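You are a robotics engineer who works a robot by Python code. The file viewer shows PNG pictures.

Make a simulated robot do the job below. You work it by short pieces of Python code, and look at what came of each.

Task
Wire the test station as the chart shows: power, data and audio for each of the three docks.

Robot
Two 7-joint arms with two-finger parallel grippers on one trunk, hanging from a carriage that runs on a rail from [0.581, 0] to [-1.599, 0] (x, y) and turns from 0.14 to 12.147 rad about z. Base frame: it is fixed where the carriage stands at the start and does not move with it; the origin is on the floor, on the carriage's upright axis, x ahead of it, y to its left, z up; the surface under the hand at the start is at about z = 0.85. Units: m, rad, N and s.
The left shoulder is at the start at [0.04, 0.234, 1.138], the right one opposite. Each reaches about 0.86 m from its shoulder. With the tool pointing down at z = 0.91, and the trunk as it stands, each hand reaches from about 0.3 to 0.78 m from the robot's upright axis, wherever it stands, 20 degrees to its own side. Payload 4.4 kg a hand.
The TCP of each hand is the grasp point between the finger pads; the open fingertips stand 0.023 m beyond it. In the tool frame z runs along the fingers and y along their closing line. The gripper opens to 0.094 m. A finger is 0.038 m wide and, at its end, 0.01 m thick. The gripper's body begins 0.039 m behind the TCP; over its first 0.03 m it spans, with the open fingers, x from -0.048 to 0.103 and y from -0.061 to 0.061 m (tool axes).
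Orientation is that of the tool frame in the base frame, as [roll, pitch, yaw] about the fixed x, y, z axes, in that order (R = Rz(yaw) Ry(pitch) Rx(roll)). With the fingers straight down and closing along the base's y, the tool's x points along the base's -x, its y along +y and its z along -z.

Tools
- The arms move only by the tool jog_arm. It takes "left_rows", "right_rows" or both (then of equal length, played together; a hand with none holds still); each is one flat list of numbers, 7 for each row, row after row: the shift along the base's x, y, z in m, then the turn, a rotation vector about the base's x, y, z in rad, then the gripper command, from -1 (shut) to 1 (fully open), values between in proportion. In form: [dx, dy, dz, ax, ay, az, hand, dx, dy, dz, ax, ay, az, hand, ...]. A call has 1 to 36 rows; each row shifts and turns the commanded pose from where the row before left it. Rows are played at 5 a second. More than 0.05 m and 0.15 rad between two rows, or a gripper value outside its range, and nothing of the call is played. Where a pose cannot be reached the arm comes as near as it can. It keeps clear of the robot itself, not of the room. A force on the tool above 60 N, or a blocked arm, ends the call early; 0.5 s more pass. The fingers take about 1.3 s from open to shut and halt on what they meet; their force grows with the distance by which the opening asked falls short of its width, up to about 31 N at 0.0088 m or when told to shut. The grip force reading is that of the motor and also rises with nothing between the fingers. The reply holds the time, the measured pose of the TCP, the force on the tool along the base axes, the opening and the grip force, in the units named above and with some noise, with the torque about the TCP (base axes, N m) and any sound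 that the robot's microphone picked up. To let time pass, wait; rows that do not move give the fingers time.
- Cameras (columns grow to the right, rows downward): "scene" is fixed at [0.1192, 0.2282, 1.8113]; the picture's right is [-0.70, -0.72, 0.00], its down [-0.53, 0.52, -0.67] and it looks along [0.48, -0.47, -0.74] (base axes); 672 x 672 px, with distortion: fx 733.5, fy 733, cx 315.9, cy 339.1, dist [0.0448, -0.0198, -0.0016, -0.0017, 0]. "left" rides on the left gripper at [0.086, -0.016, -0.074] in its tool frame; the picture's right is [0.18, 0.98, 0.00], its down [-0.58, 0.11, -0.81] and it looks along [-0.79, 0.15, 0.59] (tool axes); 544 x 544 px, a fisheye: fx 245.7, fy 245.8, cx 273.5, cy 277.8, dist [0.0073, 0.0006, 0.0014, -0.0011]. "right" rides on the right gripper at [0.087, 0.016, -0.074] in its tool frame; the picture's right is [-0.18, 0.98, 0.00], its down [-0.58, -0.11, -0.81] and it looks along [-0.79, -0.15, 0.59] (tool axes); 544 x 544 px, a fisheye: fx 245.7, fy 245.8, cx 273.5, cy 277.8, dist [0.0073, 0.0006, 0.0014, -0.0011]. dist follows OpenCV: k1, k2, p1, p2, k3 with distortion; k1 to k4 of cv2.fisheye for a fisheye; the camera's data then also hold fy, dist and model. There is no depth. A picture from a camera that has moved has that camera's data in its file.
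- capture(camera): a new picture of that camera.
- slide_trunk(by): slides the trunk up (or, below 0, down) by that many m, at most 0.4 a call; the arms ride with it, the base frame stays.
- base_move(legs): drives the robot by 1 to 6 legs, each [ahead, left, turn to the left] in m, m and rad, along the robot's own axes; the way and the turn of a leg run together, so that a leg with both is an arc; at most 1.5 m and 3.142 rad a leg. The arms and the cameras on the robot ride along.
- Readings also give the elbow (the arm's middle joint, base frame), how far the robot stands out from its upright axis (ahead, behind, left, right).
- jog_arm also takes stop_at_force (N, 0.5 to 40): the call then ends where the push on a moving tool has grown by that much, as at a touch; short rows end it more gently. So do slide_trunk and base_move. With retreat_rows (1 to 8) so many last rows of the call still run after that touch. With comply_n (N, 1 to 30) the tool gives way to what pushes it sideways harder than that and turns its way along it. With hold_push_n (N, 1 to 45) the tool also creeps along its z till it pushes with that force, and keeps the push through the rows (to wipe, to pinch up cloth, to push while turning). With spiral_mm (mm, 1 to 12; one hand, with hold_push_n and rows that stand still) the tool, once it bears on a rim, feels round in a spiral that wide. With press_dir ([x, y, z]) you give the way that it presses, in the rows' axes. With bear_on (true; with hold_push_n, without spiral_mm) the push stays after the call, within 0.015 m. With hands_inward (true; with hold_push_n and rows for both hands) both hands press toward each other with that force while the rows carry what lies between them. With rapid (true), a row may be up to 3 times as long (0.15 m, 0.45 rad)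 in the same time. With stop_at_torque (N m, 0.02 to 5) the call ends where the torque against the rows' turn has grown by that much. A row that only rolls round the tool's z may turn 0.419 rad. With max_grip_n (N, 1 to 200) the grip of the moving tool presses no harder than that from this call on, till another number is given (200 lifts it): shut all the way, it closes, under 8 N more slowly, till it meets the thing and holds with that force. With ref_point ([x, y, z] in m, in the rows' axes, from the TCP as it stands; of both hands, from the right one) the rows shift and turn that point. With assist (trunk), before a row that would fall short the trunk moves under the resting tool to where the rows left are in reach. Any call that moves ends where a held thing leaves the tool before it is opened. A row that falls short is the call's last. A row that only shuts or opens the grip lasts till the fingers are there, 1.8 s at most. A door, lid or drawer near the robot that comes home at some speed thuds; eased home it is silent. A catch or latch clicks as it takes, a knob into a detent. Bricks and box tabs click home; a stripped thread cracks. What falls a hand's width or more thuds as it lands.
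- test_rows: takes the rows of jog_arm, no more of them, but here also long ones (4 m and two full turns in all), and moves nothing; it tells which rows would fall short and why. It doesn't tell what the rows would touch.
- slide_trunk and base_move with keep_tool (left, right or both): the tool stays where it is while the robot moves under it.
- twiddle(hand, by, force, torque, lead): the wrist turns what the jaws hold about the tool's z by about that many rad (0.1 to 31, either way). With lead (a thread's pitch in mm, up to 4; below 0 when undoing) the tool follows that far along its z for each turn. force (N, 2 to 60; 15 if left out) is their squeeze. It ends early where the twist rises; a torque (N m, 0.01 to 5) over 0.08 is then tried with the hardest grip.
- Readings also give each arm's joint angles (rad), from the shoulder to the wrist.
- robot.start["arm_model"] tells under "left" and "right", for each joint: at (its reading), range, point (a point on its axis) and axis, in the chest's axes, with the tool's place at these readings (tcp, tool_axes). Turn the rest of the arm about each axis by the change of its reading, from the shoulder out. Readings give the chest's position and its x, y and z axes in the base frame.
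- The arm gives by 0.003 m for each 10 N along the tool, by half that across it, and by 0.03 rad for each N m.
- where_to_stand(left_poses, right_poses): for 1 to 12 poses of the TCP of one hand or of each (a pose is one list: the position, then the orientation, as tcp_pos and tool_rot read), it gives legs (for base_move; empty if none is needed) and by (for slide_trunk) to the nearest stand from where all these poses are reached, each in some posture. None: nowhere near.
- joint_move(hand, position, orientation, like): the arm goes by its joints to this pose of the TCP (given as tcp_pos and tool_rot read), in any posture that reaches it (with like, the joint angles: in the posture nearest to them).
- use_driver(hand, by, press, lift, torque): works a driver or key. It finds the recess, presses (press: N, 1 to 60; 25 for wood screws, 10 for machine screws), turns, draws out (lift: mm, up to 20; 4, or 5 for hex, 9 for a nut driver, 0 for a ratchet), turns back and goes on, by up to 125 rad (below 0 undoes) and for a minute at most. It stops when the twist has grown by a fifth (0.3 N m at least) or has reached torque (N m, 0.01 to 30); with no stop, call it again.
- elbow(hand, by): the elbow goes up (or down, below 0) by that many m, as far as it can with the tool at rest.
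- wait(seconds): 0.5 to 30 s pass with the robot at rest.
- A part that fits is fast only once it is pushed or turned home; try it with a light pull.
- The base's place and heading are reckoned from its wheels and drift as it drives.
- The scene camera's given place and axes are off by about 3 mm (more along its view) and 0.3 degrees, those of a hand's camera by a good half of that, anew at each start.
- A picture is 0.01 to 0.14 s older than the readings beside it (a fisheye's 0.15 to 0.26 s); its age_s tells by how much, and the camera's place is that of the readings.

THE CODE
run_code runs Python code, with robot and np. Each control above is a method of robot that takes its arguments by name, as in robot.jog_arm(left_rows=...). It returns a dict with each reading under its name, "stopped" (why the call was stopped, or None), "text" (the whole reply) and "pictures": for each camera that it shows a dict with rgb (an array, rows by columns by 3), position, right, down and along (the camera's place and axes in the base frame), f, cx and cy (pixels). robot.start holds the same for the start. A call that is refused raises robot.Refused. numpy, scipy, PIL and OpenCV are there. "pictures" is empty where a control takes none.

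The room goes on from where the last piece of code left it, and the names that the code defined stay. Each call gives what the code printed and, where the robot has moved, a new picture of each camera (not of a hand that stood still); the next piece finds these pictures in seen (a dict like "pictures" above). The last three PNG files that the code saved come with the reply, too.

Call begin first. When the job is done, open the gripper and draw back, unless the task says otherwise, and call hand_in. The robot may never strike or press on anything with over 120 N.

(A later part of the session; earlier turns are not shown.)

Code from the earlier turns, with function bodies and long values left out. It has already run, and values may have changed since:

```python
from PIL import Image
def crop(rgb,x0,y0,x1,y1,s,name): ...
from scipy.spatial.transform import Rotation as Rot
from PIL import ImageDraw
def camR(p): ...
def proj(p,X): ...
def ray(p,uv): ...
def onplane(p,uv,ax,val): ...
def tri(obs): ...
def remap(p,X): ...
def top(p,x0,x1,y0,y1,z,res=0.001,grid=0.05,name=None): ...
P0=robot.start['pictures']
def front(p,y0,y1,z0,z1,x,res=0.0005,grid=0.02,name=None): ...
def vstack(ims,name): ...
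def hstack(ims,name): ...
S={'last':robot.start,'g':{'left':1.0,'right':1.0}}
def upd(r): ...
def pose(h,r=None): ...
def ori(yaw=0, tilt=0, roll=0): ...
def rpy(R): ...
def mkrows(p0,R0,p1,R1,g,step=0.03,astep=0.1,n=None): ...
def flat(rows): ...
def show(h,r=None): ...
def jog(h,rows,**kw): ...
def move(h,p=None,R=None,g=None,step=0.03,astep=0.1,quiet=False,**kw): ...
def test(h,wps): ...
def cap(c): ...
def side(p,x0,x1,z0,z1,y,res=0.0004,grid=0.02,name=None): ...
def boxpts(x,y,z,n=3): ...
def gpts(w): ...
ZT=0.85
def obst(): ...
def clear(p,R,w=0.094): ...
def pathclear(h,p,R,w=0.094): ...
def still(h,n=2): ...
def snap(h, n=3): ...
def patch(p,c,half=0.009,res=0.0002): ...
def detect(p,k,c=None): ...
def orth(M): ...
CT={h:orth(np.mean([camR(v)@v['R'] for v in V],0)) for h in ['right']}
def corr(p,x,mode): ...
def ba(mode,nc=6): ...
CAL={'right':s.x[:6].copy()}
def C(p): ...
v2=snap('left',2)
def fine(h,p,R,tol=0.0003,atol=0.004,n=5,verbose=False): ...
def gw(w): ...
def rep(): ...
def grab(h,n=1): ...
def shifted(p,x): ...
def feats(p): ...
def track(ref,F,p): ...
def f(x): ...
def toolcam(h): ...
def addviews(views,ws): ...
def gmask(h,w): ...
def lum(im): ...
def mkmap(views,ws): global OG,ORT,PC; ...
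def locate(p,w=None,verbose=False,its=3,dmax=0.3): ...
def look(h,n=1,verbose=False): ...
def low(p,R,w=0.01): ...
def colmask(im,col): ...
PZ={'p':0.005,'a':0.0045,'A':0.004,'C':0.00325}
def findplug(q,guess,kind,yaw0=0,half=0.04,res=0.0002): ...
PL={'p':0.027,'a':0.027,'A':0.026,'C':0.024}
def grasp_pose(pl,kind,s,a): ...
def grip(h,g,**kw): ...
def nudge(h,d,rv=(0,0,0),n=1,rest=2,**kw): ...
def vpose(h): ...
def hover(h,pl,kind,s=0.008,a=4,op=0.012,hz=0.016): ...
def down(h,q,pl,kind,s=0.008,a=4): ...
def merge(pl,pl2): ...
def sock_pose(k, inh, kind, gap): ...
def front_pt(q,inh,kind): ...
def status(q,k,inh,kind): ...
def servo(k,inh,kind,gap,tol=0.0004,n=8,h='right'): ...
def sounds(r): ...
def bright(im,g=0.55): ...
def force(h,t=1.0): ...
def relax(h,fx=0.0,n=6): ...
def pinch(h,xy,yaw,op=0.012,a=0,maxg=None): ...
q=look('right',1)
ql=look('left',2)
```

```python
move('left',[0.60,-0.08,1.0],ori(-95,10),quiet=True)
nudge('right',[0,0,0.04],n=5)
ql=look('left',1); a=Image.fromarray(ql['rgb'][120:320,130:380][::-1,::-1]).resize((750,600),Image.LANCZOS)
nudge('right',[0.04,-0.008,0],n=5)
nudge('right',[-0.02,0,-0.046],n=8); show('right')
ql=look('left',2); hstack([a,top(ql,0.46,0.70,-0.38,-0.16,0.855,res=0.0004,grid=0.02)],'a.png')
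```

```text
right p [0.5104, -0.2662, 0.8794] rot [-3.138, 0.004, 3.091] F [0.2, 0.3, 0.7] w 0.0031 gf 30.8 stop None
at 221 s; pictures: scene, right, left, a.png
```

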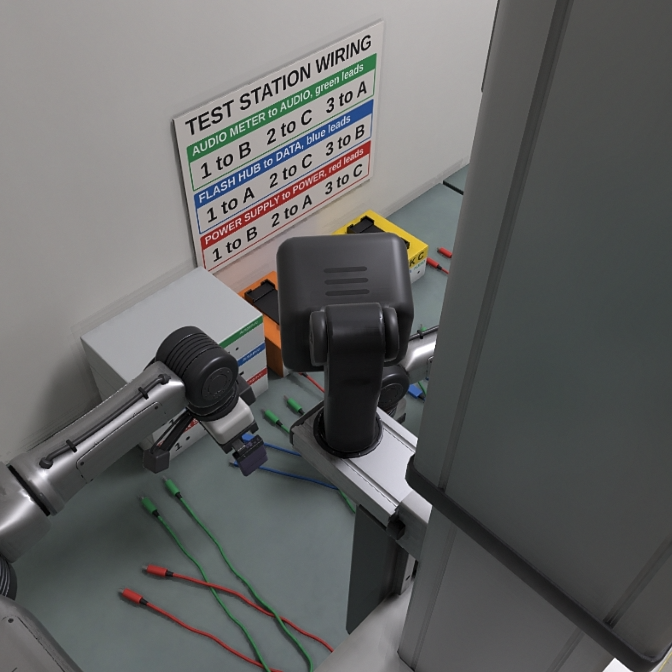

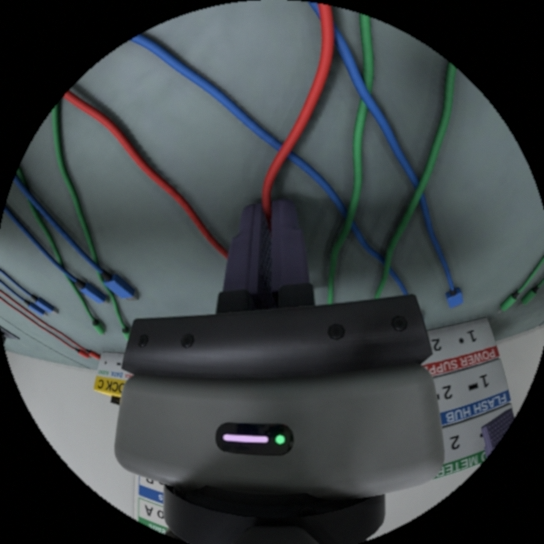

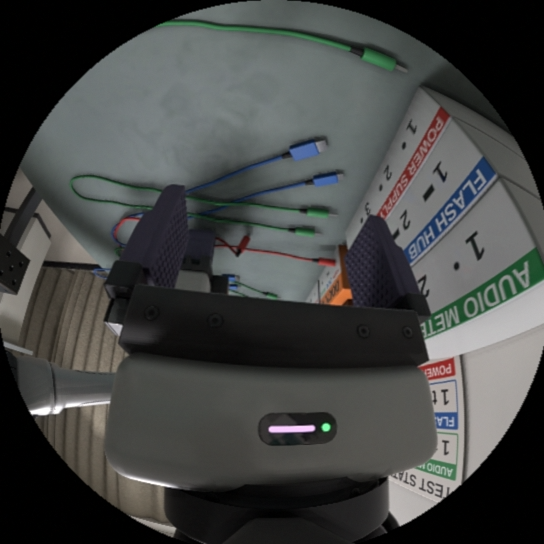

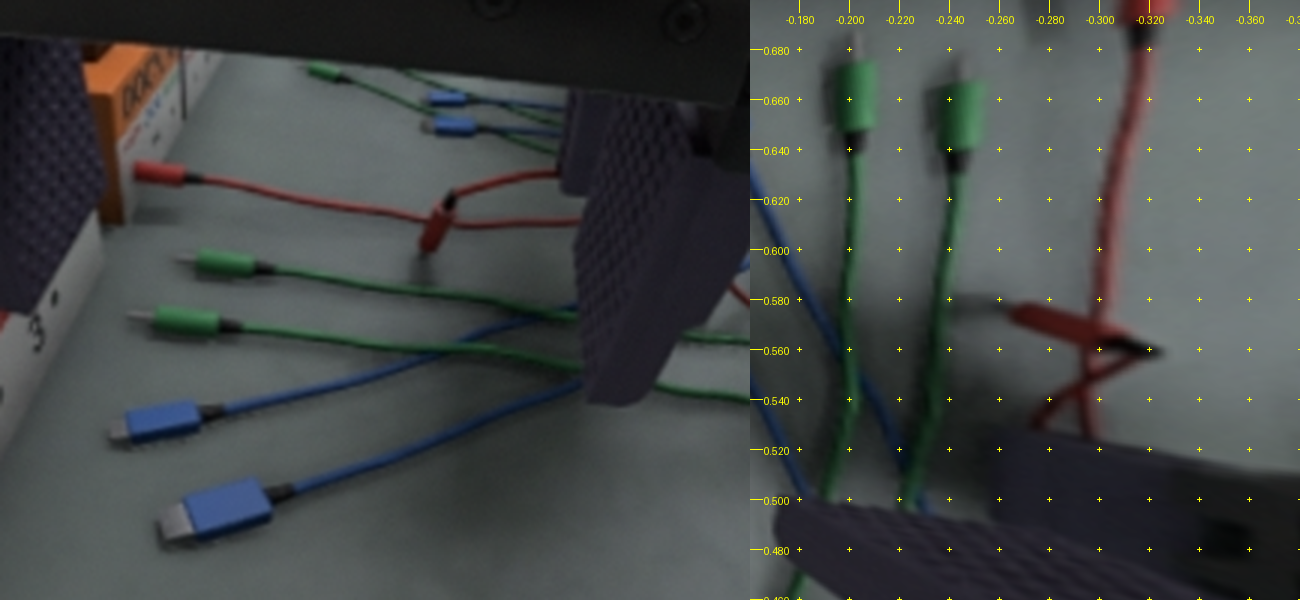

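```python
nudge('right',[-0.03,0.002,0.0],n=8); show('right')
ql=look('left',1); a=Image.fromarray(ql['rgb'][120:320,130:380][::-1,::-1]).resize((750,600),Image.LANCZOS)
hstack([a,top(ql,0.46,0.70,-0.38,-0.16,0.855,res=0.0004,grid=0.02)],'a.png')
```

```text
right p [0.4797, -0.2648, 0.8781] rot [-3.138, 0.002, 3.091] F [-0.4, -0.5, 0.6] w 0.0031 gf 30.7 stop None
at 223 s; pictures: scene, right, a.png
```

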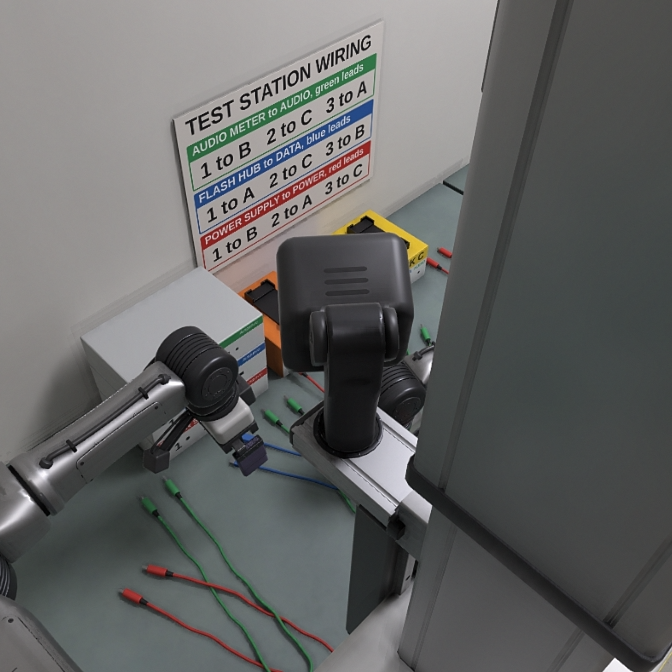

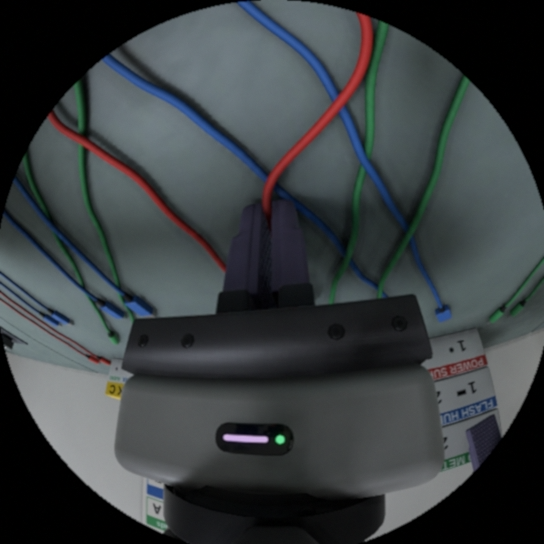

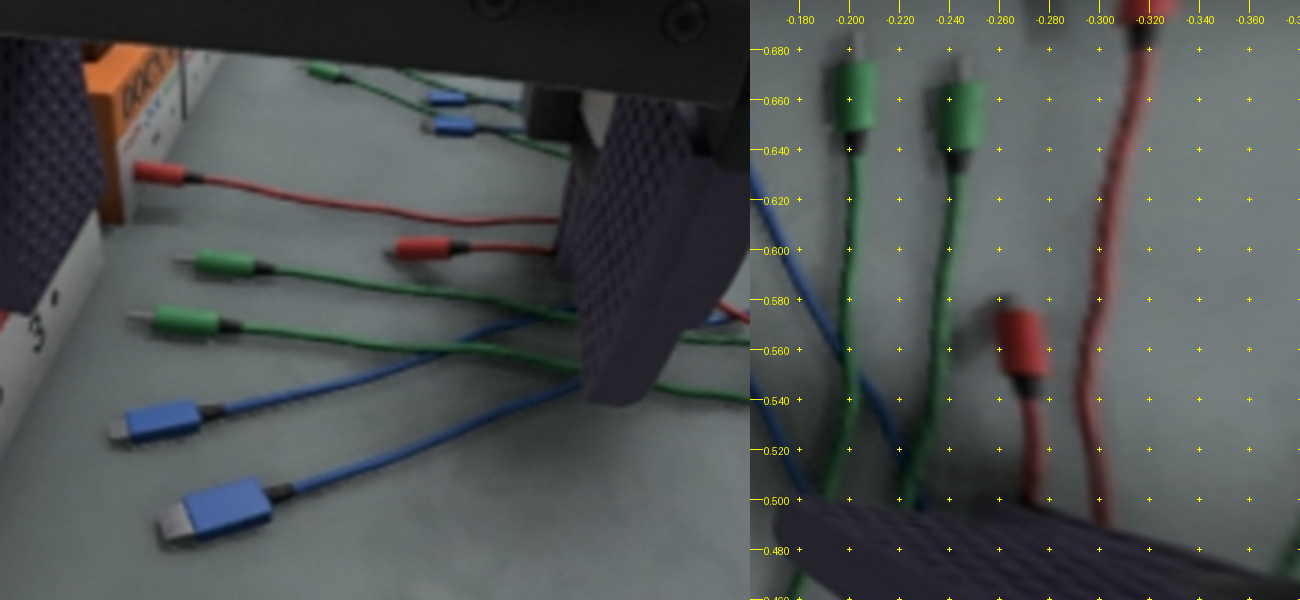

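```python
nudge('right',[0,0,-0.002]); grip('right',gw(0.016)); nudge('right',[0,0,0.035],n=4)
move('left',[0.58,0.08,1.03],quiet=True)
move('right',[0.615,-0.28,0.915],ori(0,0),g=gw(0.04),quiet=True)
q=look('right',2,True)
pl,im=findplug(q,(0.565,-0.268),'p',0); print(pl)
hstack([top(q,0.50,0.62,-0.33,-0.21,0.853,res=0.0003,grid=0.02),im],'a.png')
```

```text
right p [0.6179, -0.2805, 0.9161] rot [-3.14, -0.007, 3.137] F [0.3, -0.3, 0.5] w 0.0404 gf 0.1 stop None
   err [ 0.0029 -0.0005  0.0011] 0.009
locate n 53 med px 0.08 tcp shift mm [-0.7  0.5 -0.4] rot mrad [-2.  -1.1 -0.7]
{'c': array([ 0.5654, -0.2779,  0.855 ]), 'yaw': 56.31003189086914, 'L': np.float32(0.028178759), 'W': np.float32(0.011537777)}
at 230 s; pictures: scene, right, left, a.png
```

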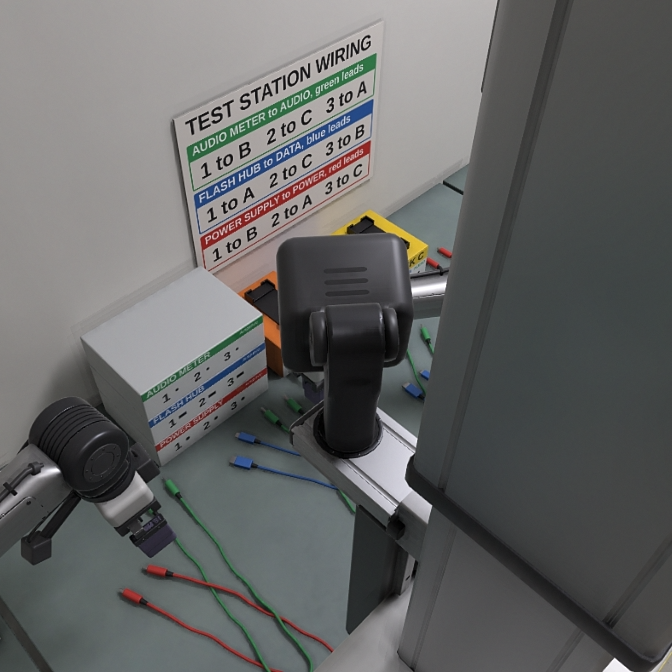

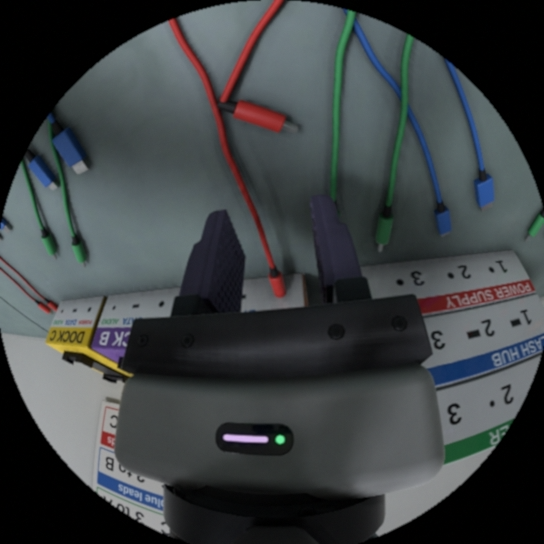

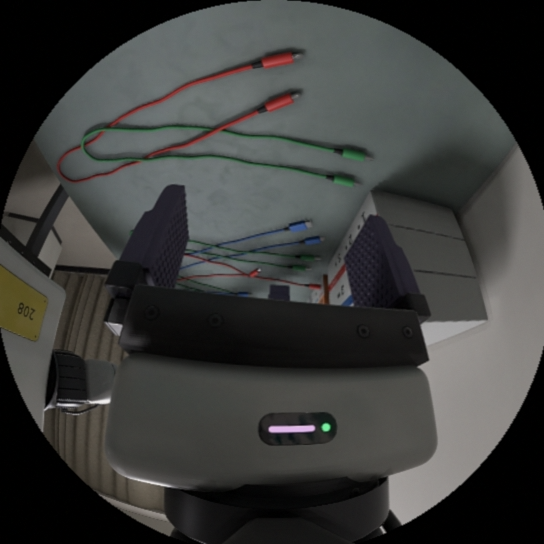

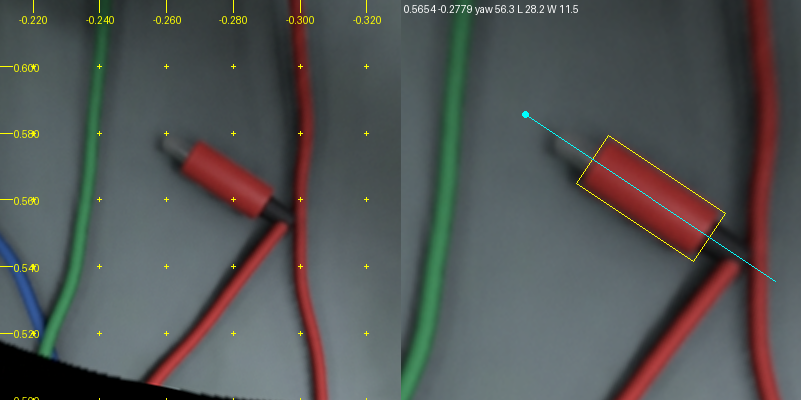

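```python
plR2=pl
move('right',[0.56,-0.42,0.98],ori(0,0),quiet=True)
def oriH(psi):
    u=np.array([np.cos(np.radians(psi)),np.sin(np.radians(psi)),0]); n_=np.array([-u[1],u[0],0]); return np.c_[n_,np.cross(-u,n_),-u]
LL=[([0.62,-0.05,1.04],ori(-20,25)),([0.63,-0.06,1.0],ori(0,35)),([0.63,-0.10,0.95],ori(10,20)),([0.63,-0.03,0.93],ori(-30,25)),([0.61,-0.15,0.96],ori(-50,35)),([0.62,-0.08,1.07],ori(0,10))]
VL=[]
for p,R in LL:
    c=pathclear('left',p,R); assert c[0]>0.015,c
    move('left',p,R,quiet=True); still('left',2); VL.append(look('left',2,True))
move('left',[0.58,-0.05,1.0],ori(-90,45),quiet=True)
print(test('left',[([0.58,-0.10,1.0],oriH(75)),([0.584,-0.155,0.94],oriH(75))]))
print(test('left',[([0.58,-0.10,1.0],oriH(90)),([0.584,-0.155,0.94],oriH(90))]))
print(S['last']['left_joint angles'])
```

```text
locate n 74 med px 0.10 tcp shift mm [-1.4  1.1  1.3] rot mrad [-2.5 -2.2  6.3]
locate n 81 med px 0.07 tcp shift mm [-2.3  2.5  2. ] rot mrad [-5.2 -1.3  0. ]
locate n 59 med px 0.06 tcp shift mm [-1.7  1.5  2.5] rot mrad [ 0.2 -1.6 -1.5]
locate n 33 med px 0.06 tcp shift mm [-1.2  1.   2.3] rot mrad [-4.9 -2.5 -1.4]
locate n 69 med px 0.07 tcp shift mm [-1.2  1.4  1.7] rot mrad [-4.   1.9 -0.5]
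locate n 54 med px 0.08 tcp shift mm [-0.4  1.6  2.4] rot mrad [-2.5 -1.3  3. ]
every row is in reach
every row is in reach
[1.339, 0.485, -1.368, 2.047, 1.464, -0.967, -0.051]
at 253 s; pictures: scene, right, left
```

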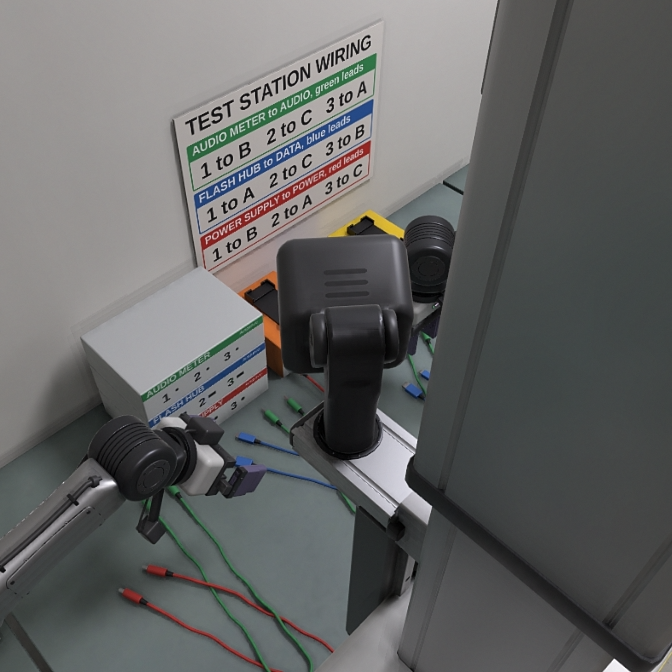

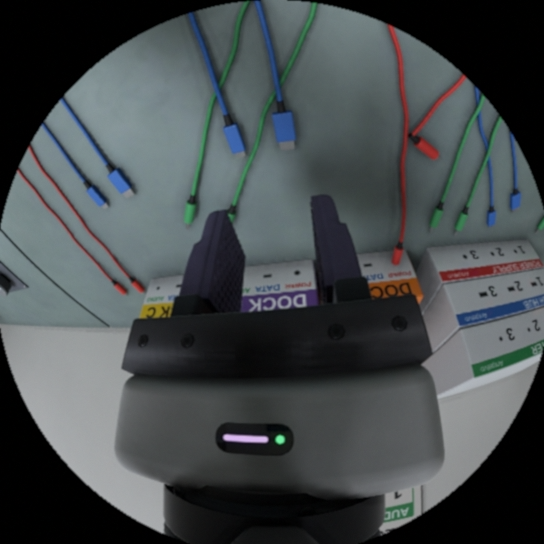

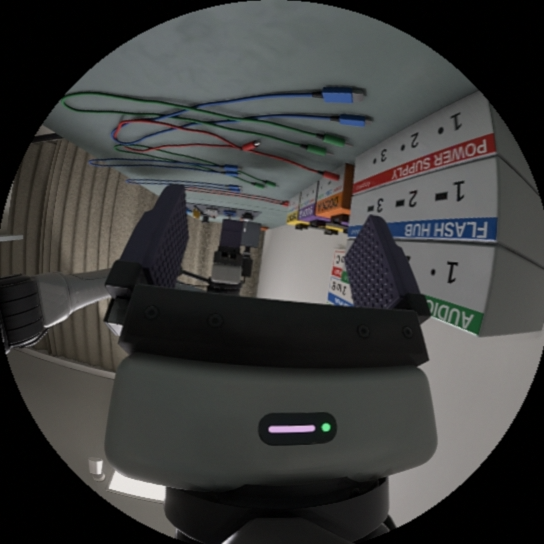

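```python
move('left',[0.585,-0.05,1.0],oriH(75),g=gw(0.03),quiet=True); move('left',[0.60,-0.10,0.96],oriH(75),quiet=True); still('left',3); print(S['last']['left_joint angles'],S['last']['left_elbow'])
ql=look('left',3,True); VL.append(ql)
def toolview(p,tc,w,plane=0.019,res=0.0001):
    c=dict(tc); c['rgb']=p['rgb']; ys=np.arange(-0.035,0.035,res); zs=np.arange(-0.005,0.035,res)
    X=np.stack(np.broadcast_arrays(plane,-ys[None,:],zs[:,None]),-1); im=bright(remap(c,X)); d=ImageDraw.Draw(im)
    for sg in(1,-1):
        x=(0.035+sg*w/2)/res; d.line([(x,0),(x,400)],fill='yellow'); x=(0.035+sg*(w/2+.01))/res; d.line([(x,200),(x,400)],fill='yellow')
    d.line([(0,280),(700,280)],fill='yellow'); return im
grip('right',gw(0.03)); q=look('right',3)
vstack([toolview(ql,toolcam('left'),S['last']['left_width']),toolview(q,toolcam('right'),S['last']['right_width'])],'a.png'); show('left'); show('right')
```

```text
STOPPED stopped in row 3 (left hand): the arm was blocked (forearm on something outside); the commanded pose is now the measured one
left p [0.6071, -0.0862, 0.9615] rot [-1.585, 0.003, 2.884] F [0.2, 0.8, 0.5] w 0.0295 gf 0.0 stop stopped in row 3 (left hand): the arm was blocked (forearm on something outside); the commanded pose is now the measured one
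   err [0.0071 0.0138 0.0015] 0.015
[0.89, 0.374, -1.141, 1.696, 2.283, -0.731, 0.3] [0.4838, 0.3461, 0.9213]
locate: too few 0
left p [0.6079, -0.0874, 0.9627] rot [-1.59, 0.007, 2.887] F [-0.2, -0.3, 0.8] w 0.0295 gf 0.0 stop None
right p [0.5587, -0.4173, 0.9796] rot [3.14, -0.001, -3.14] F [-0.4, -0.6, 0.7] w 0.0299 gf 0.1 stop None
at 263 s; hardest press of base, trunk or arm so far: 48 N; pictures: scene, right, left, a.png
```

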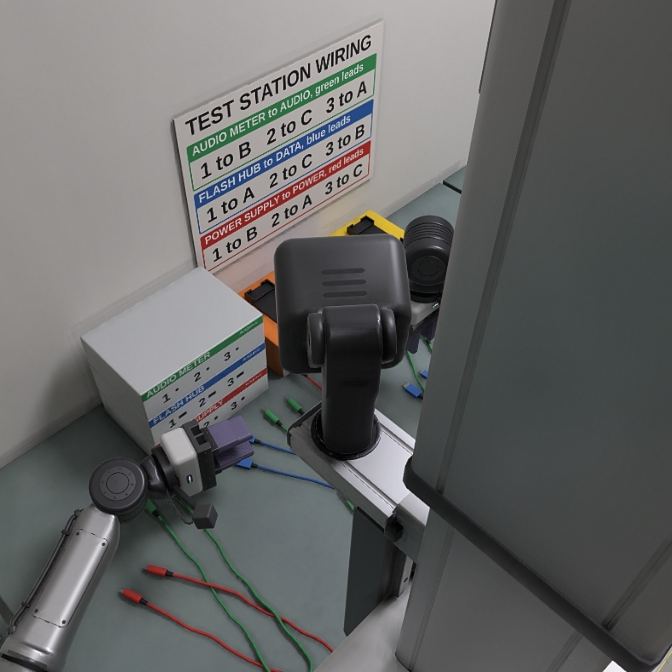

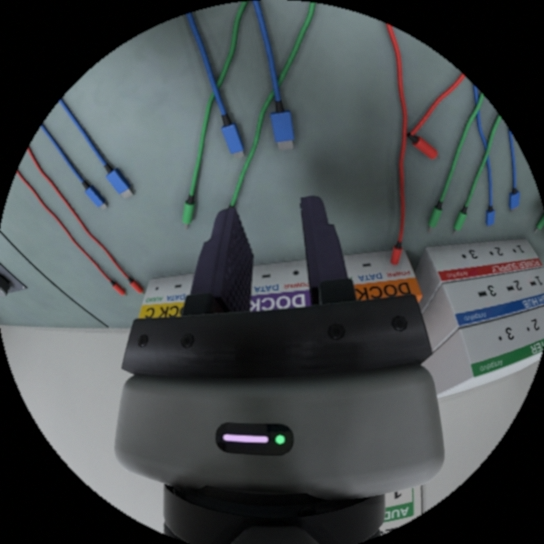

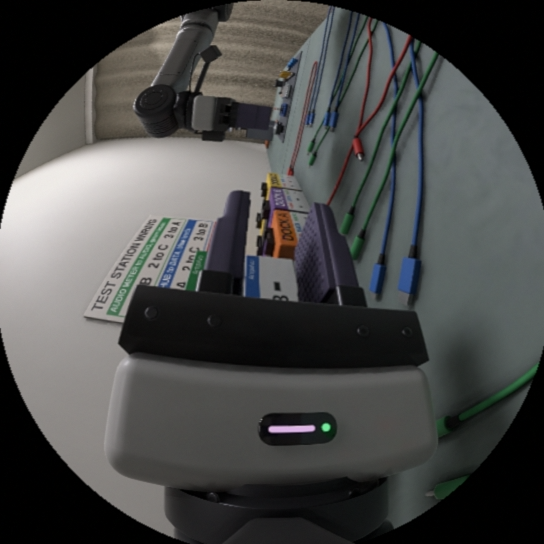

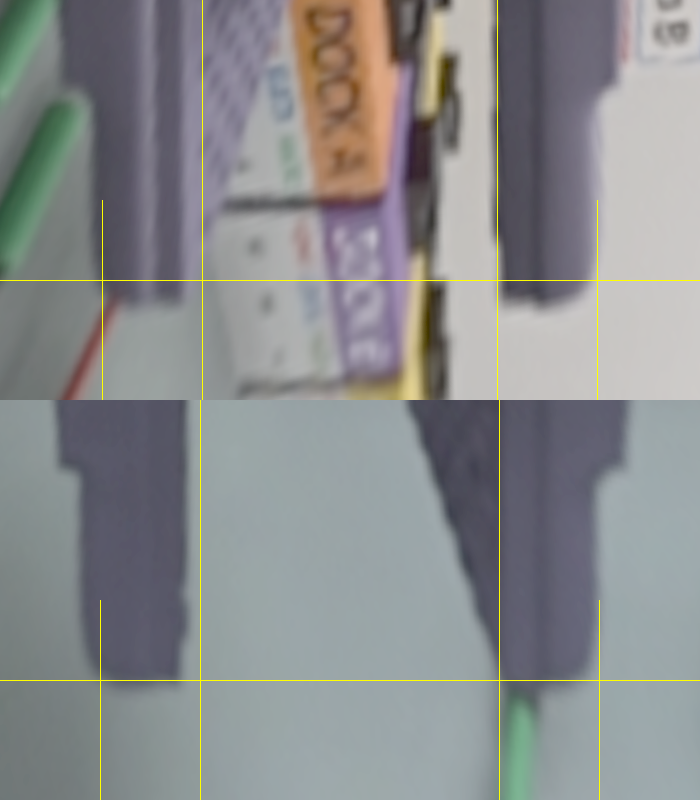

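```python
r=upd(robot.elbow(hand='left',by=0.2)); print(r['stopped'],r['left_elbow'],r['left_joint angles'])
def elb(): print('elbows',S['last']['left_elbow'],S['last']['right_elbow'])
move('left',[0.58,-0.03,1.06],quiet=True); elb()
move('left',[0.55,0.10,1.10],ori(-40,20),g=1,quiet=True); elb()
move('left',[0.50,0.25,1.10],ori(0,-10),quiet=True); elb()
ql=snap('left',2)
hstack([top(P0['left'],0.25,0.85,0.2,0.7,0.865,res=0.001),top(C(ql),0.25,0.85,0.2,0.7,0.865,res=0.001)],'a.png')
hstack([top(v2,0.25,0.85,0.2,0.7,0.865,res=0.001)],'b.png')
```

```text
None [0.52, 0.3667, 1.0015] [1.162, 0.433, -1.522, 1.695, 2.855, -0.565, -0.127]
elbows [0.4971, 0.4215, 1.0113] [0.2866, -0.5992, 1.1312]
left p [0.5477, 0.1008, 1.0977] rot [-3.139, 0.348, 2.448] F [0.0, -0.3, -0.4] w 0.0938 gf 0.0 stop None
   err [-0.0023  0.0008 -0.0023] 0.005
elbows [0.469, 0.4605, 1.2633] [0.2871, -0.6013, 1.1285]
elbows [0.3825, 0.5451, 1.2401] [0.2867, -0.6013, 1.1295]
at 273 s; hardest press of base, trunk or arm so far: 48 N; pictures: scene, left, a.png, b.png
```

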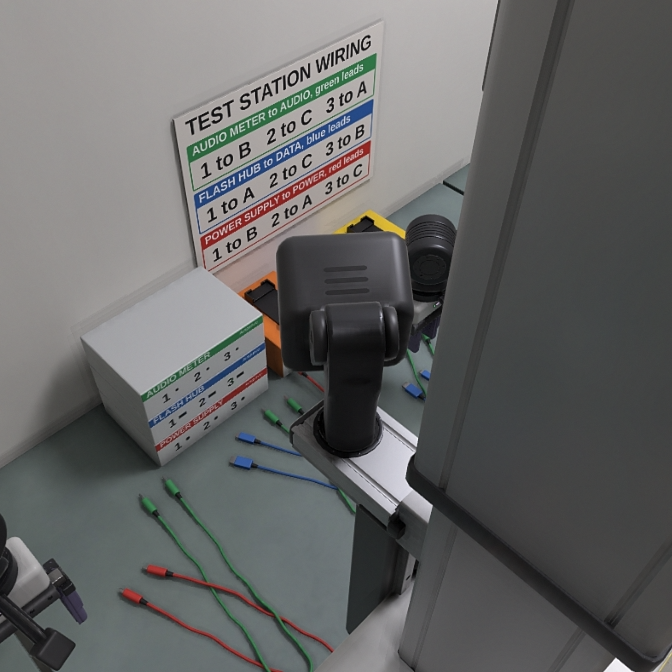

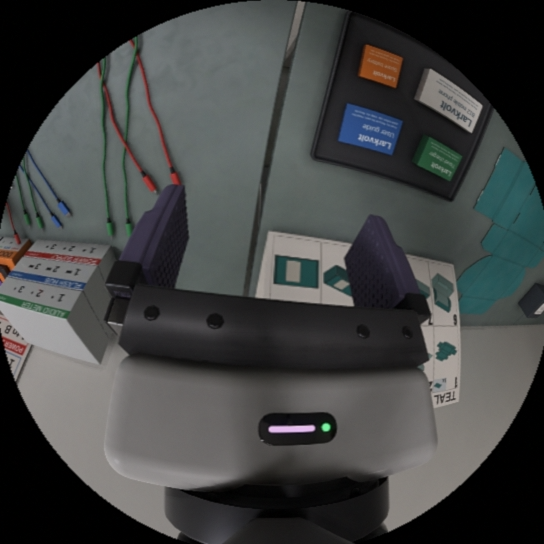

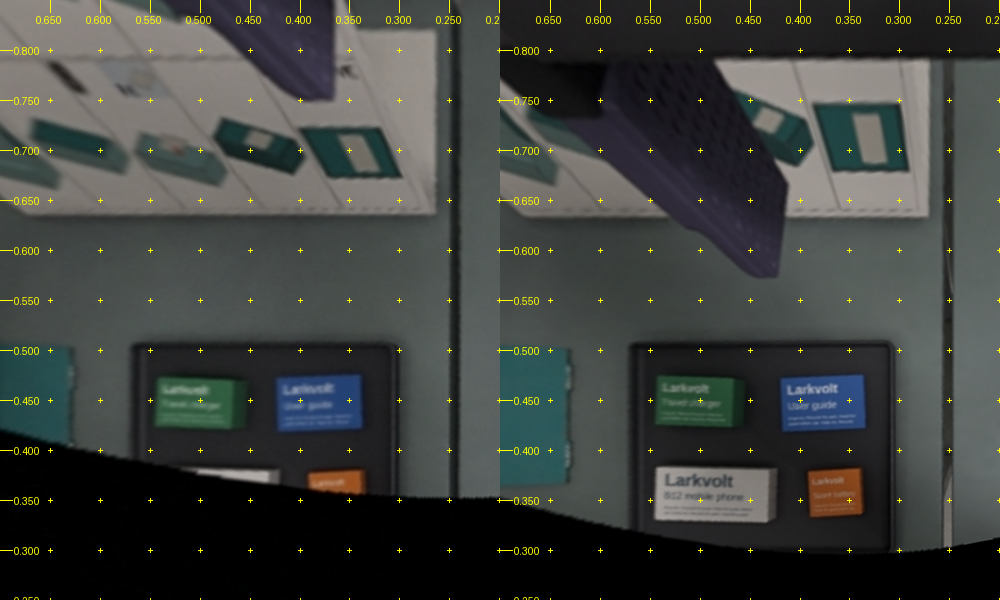

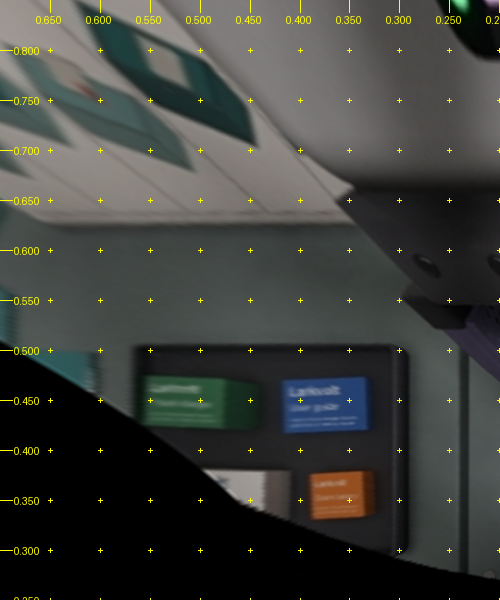

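```python
CAL['left']=np.r_[CT['left']@np.array([0.0003,-0.00095,-0.0017]),0,0,0]
CAL['right'][:3]+=CT['right']@np.array([0,-0.0009,0])
def gmove(h,p=None,R=None,g=None,step=0.025,astep=0.1,zmin=1.02,chunk=3,w=None,cmin=0.006):
    p0,R0=pose(h); p=p0 if p is None else np.array(p,float); R=R0 if R is None else R; g=S['g'][h] if g is None else g
    c=pathclear(h,p,R,(g+1)*0.047 if w is None else w)
    c0=clear(p0,R0,(g+1)*0.047 if w is None else w)[0]
    assert c[0]>=min(cmin,c0[0]-1e-4),('path',c)
    rows=mkrows(p0,R0,p,R,g,step,astep)
    for i in range(0,len(rows),chunk):
        r=jog(h,rows[i:i+chunk]); assert not r['stopped'],r['stopped']
        if r[h+'_elbow'][2]<zmin:
            z=r[h+'_elbow'][2]; r=upd(robot.elbow(hand=h,by=0.08)); print('elbow raised',z,r[h+'_elbow'][2]); assert r[h+'_elbow'][2]>zmin,'elbow low'
    p1,R1=pose(h); e=np.linalg.norm(p1-p); ea=Rot.from_matrix(R1@R.T).magnitude()
    assert e<0.008 and ea<0.04,('short',p1-p,ea,r[h+'_joint angles'])
    return r
def udir(psi,el): return np.array([np.cos(np.radians(psi))*np.cos(np.radians(el)),np.sin(np.radians(psi))*np.cos(np.radians(el)),np.sin(np.radians(el))])
def oriH(psi,el):
    u=udir(psi,el); n_=np.array([-np.sin(np.radians(psi)),np.cos(np.radians(psi)),0]); return np.c_[n_,np.cross(-u,n_),-u]
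PSI,EL=75,35
HP=np.array([0.575,-0.17,0.965]); HU=udir(PSI,EL); RH=oriH(PSI,EL)
gmove('left',[0.56,0.0,1.08],ori(-90,45),g=gw(0.03)); elb()
gmove('left',HP+HU*0.09,RH); elb(); print(S['last']['left_joint angles'])
ql=look('left',2,True)
```

```text
elbows [0.5097, 0.4366, 1.1716] [0.2854, -0.5984, 1.125]
elbows [0.5538, 0.3458, 1.1259] [0.2848, -0.6009, 1.1287]
[1.552, 0.382, -1.62, 1.824, 2.068, -0.668, 0.911]
locate: too few 2
at 285 s; hardest press of base, trunk or arm so far: 48 N; pictures: scene, left
```

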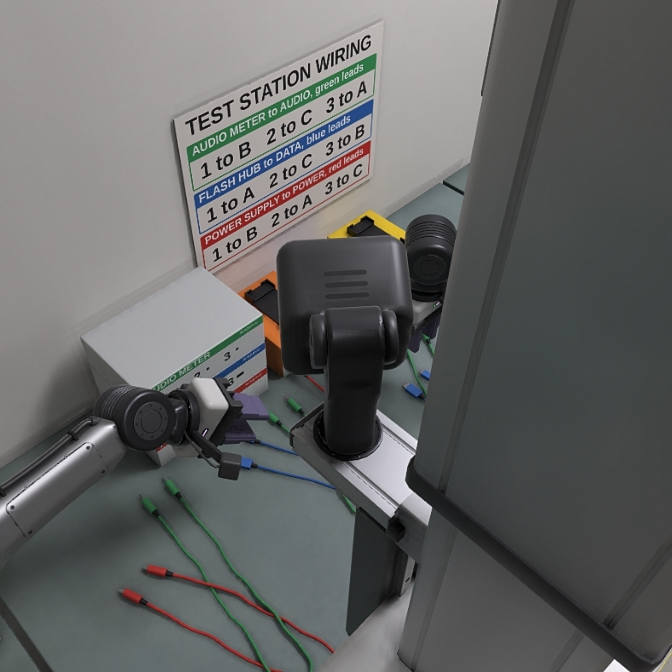

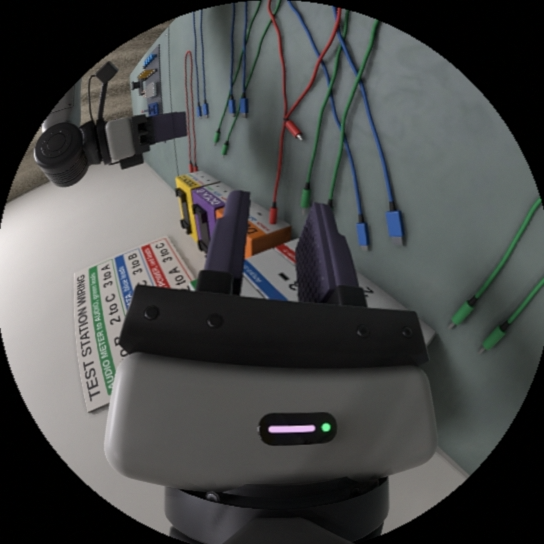

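```python
gmove('left',HP+HU*0.16,RH)
PL['p']=0.026
gmove('right',[0.57,-0.29,0.94],ori(40,-5),g=gw(0.022)); elb()
q,pl2,im=hover('right',plR2,'p',s=0.007,a=-18,op=0.011); print(plR2,pl2,q.get('n')); elb(); print(S['last']['right_joint angles'])
hstack([im,bright(Image.fromarray(q['rgb'][140:320,180:360][::-1,::-1]).resize((400,400),Image.LANCZOS))],'a.png')
```

```text
elbows [0.5386, 0.393, 1.14] [0.4017, -0.5461, 1.0978]
{'c': array([ 0.5654, -0.2779,  0.855 ]), 'yaw': 56.31003189086914, 'L': np.float32(0.028178759), 'W': np.float32(0.011537777)} {'c': array([ 0.5652, -0.2772,  0.855 ]), 'yaw': 56.31003189086914, 'L': np.float32(0.02867799), 'W': np.float32(0.011426769)} 30
elbows [0.5386, 0.393, 1.14] [0.4324, -0.5204, 1.0781]
[1.321, 0.969, -1.548, 2.112, 1.407, -1.796, 0.171]
at 292 s; hardest press of base, trunk or arm so far: 48 N; pictures: scene, right, left, a.png
```

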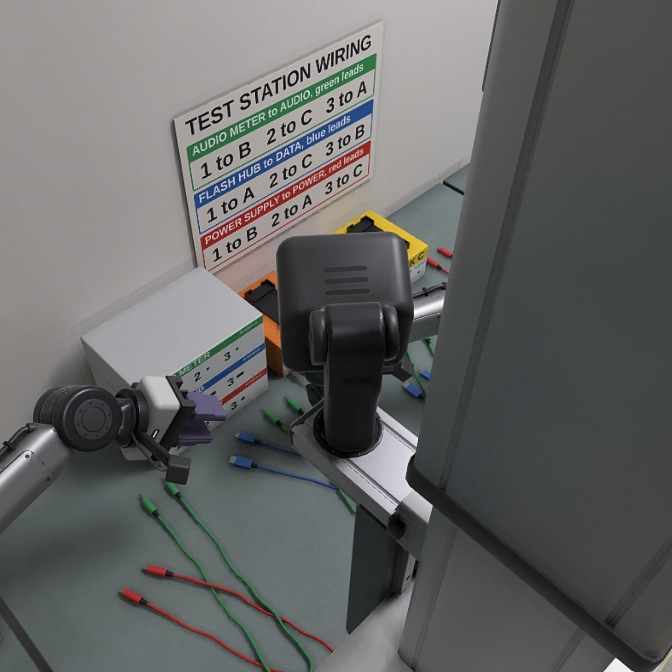

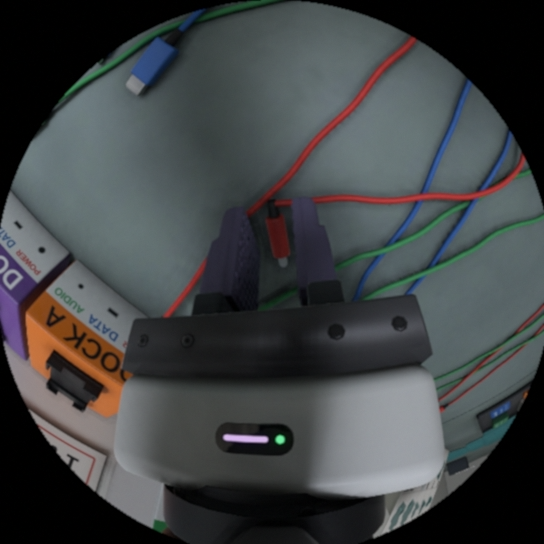

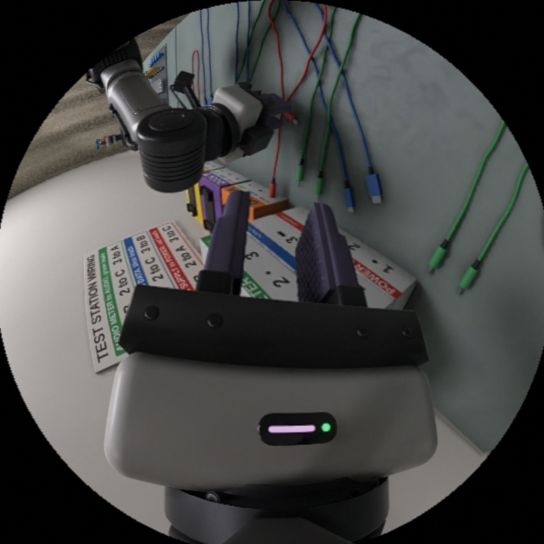

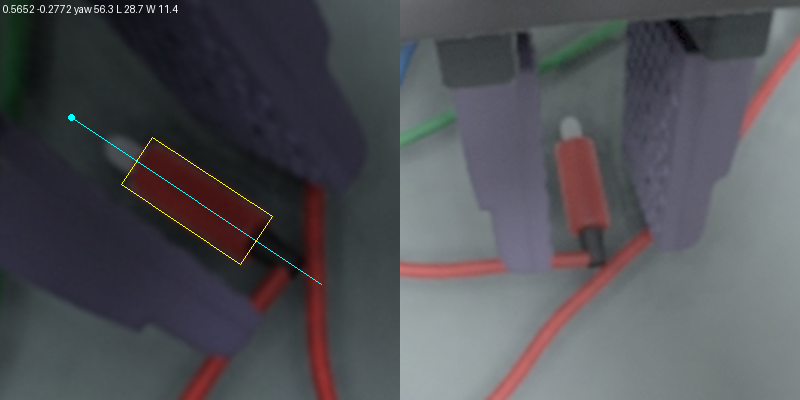

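```python
def inhand(q,pl):
    u=udir(pl['yaw'],0); c=q['R'].T@(pl['c']-q['tcp']); ut=q['R'].T@u; c[1]=0; ut[1]=0; return dict(c=c,u=ut/np.linalg.norm(ut))
def take(h,q,pl,kind,s,a):
    qd=down(h,q,pl,kind,s,a); grip(h,-1); qg=look(h,2); show(h)
    inh=inhand(qg,pl); print('in hand c mm',np.round(inh['c']*1000,1),'tilt %.1f'%np.degrees(np.arctan2(inh['u'][2],-inh['u'][0])),'lowest %.4f'%low(qg['tcp'],qg['R'])); return inh
def tcp_for(inh,c,psi,el=0):
    a=np.degrees(np.arctan2(inh['u'][2],-inh['u'][0])); R=ori(psi,a+el); return np.array(c)-R@inh['c'],R
pl=merge(plR2,pl2)
INH=take('right',q,pl,'p',0.007,-18)
nudge('right',[0,0,0.02],n=3)
p,R=tcp_for(INH,[0.605,-0.268,0.855],0)
gmove('right',p+[0,0,0.02],R,step=0.01,astep=0.08); nudge('right',[0,0,-0.012],n=2)
q=look('right',2,True); Image.fromarray(q['rgb'][60:320,130:410][::-1,::-1]).resize((700,650),Image.LANCZOS).save('a.png')
```

```text
STOPPED stopped in row 8 (right hand): the force on the tool changed by as much as was asked; the commanded pose now lies on the row's line, as far along as the tool got
down: tcp err mm [ 0.4  1.  -0.8] n 31 F [0.7, 0.5, 1.0]
right p [0.5623, -0.2823, 0.8773] rot [3.141, -0.323, -2.163] F [0.3, -0.2, -0.2] w 0.0092 gf 31.1 stop None
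in hand c mm [-11.1   0.   19.6] tilt -18.3 lowest 0.8492
locate n 41 med px 0.06 tcp shift mm [-0.4 -0.1 -1.3] rot mrad [ 0.1 -2.5  0.1]
at 305 s; hardest press of base, trunk or arm so far: 48 N; pictures: scene, right, a.png
```

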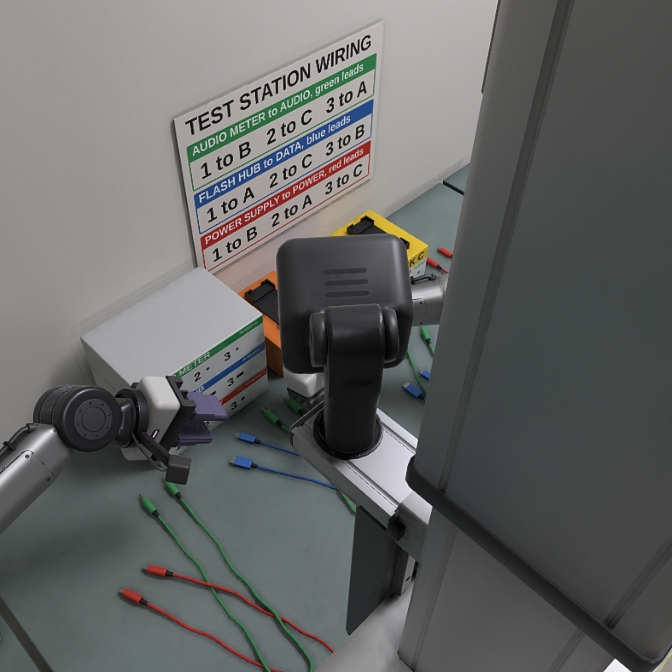

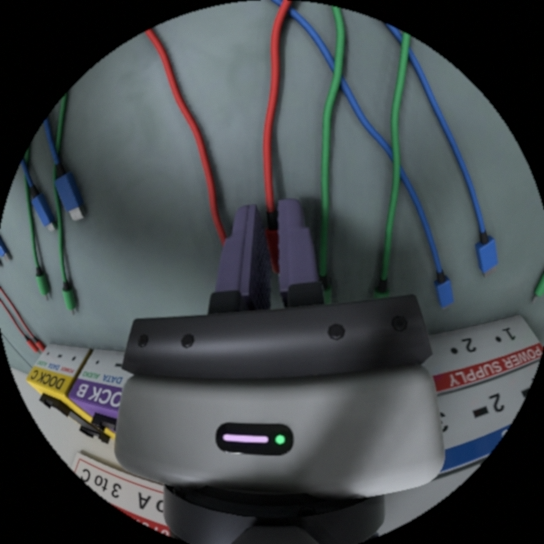

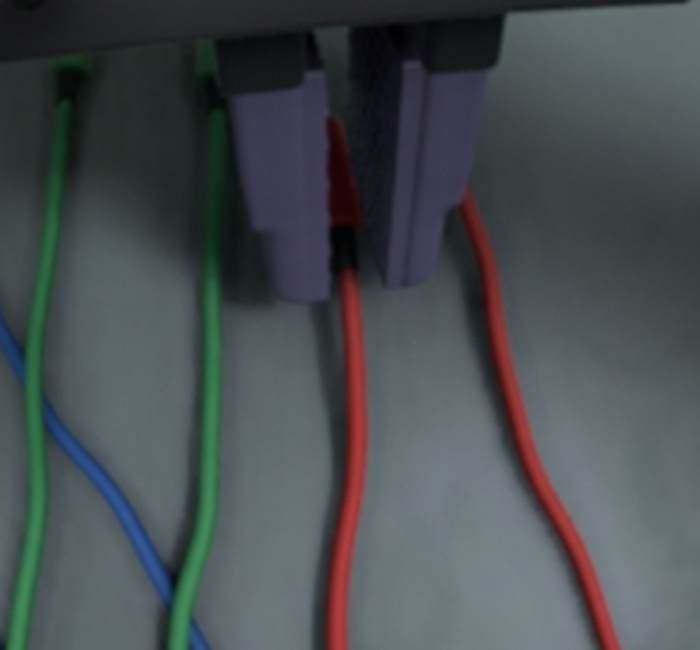

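```python
def putdown(h,op):
    r=jog(h,[[0,0,-0.001,0,0,0,-1]]*14,stop_at_force=2.0); grip(h,gw(op)); nudge(h,[0,0,0.003])
putdown('right',0.021)
pl=dict(c=np.array([0.605,-0.268,0.855]),yaw=0.)
q=look('right',2); pl2,im=findplug(q,pl['c'],'p',0); print(pl2)
p,R=grasp_pose(pl,'p',0.010,2)
gmove('right',p+[0,0,0.004],R,step=0.004,astep=0.06,cmin=0.002)
q=look('right',2); pl3,im2=findplug(q,pl['c'],'p',0); print(pl3)
hstack([im,im2],'a.png')
```

```text
STOPPED stopped in row 9 (right hand): the force on the tool changed by as much as was asked; the commanded pose now lies on the row's line, as far along as the tool got
{'c': array([ 0.6072, -0.2687,  0.855 ]), 'yaw': -2.045604705810547, 'L': np.float32(0.028567519), 'W': np.float32(0.011228592)}
{'c': array([ 0.6103, -0.2684,  0.855 ]), 'yaw': 0.0, 'L': np.float32(0.030199945), 'W': np.float32(0.011200011)}
at 312 s; hardest press of base, trunk or arm so far: 48 N; pictures: scene, right, a.png
```

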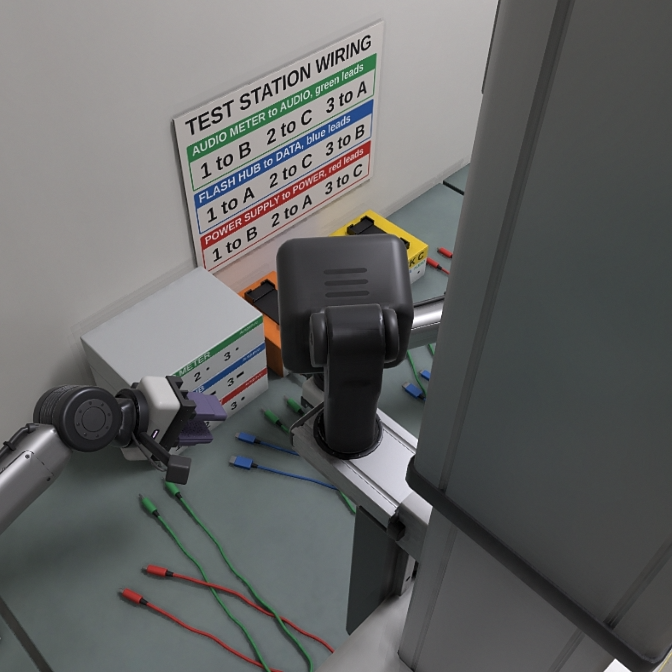

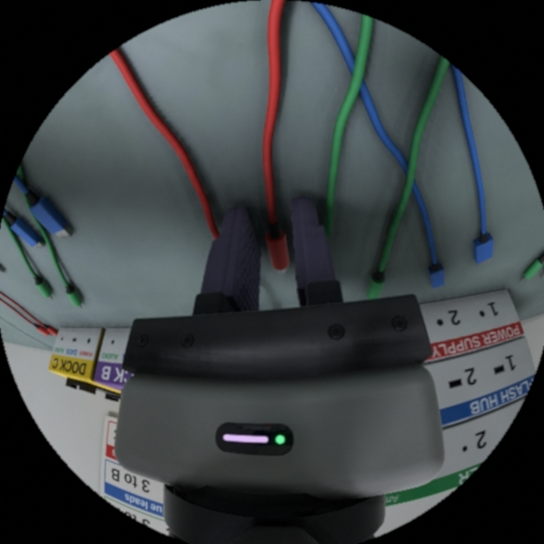

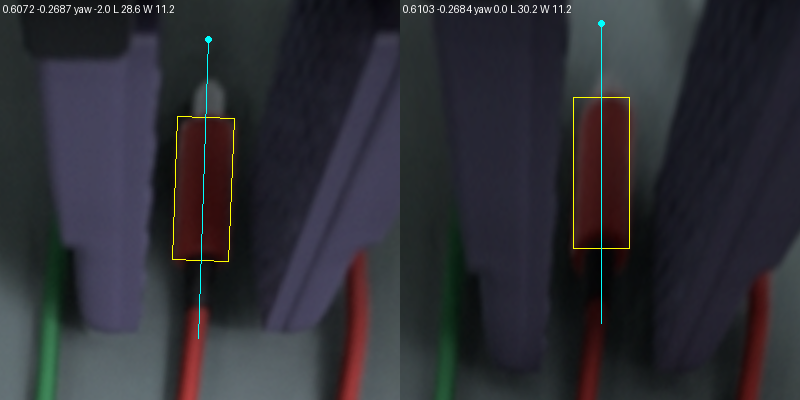

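```python
_fp=findplug
def findplug(q,guess,kind,yaw0=0,**kw):
    pl,im=_fp(q,guess,kind,yaw0,**kw)
    if pl is None: return pl,im
    u=udir(pl['yaw'],0); f=pl['c']+u*pl['L']/2; d=f-q['position']; cot=abs(d@u/d[2])
    pl['c']=f-u*(PZ[kind]*cot+0.0008+PL[kind]/2); pl['L']=round(float(pl['L']),4); pl['W']=round(float(pl['W']),4); pl['yaw']=round(pl['yaw'],1)
    return pl,im
pl,_=findplug(q,(0.605,-0.268),'p',0); pl['yaw']=-1.; print(pl)
INH=take('right',q,pl,'p',0.010,2)
nudge('right',[0,0,0.03],n=3)
def tcp_front(inh,kind,f,psi,el): return tcp_for(inh,np.array(f)-udir(psi,el)*PL[kind]/2,psi,el)
p,R=tcp_front(INH,'p',[0.59,-0.22,0.93],35,15); gmove('right',p,R,step=0.015); elb()
p,R=tcp_front(INH,'p',HP,PSI,EL); gmove('right',p,R,step=0.015); elb(); print(S['last']['right_joint angles']); show('right')
gmove('left',HP+HU*(0.023+0.025),RH,g=gw(0.03),step=0.015); elb()
```

```text
{'c': array([ 0.6049, -0.2684,  0.855 ]), 'yaw': -1.0, 'L': 0.0302, 'W': 0.0112}
STOPPED stopped in row 8 (right hand): the force on the tool changed by as much as was asked; the commanded pose now lies on the row's line, as far along as the tool got
down: tcp err mm [-0.3 -0.1  0.1] n 41 F [-0.3, -0.1, 0.2]
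right p [0.5871, -0.2689, 0.8728] rot [3.14, 0.033, 3.129] F [0.6, 0.2, 0.3] w 0.0098 gf 31.7 stop None
in hand c mm [-16.4   0.   19.3] tilt 2.0 lowest 0.8501
elbows [0.5376, 0.3955, 1.1389] [0.3784, -0.5584, 1.0879]
elbows [0.5354, 0.3945, 1.14] [0.3586, -0.571, 1.089]
[1.225, 1.192, -1.314, 2.29, 1.592, -0.979, -0.272]
right p [0.5648, -0.2034, 0.9638] rot [-3.137, 0.642, -1.832] F [-1.1, -0.3, 0.1] w 0.0098 gf 30.3 stop None
elbows [0.5647, 0.313, 1.1168] [0.3595, -0.57, 1.0888]
at 327 s; hardest press of base, trunk or arm so far: 48 N; pictures: scene, right, left
```

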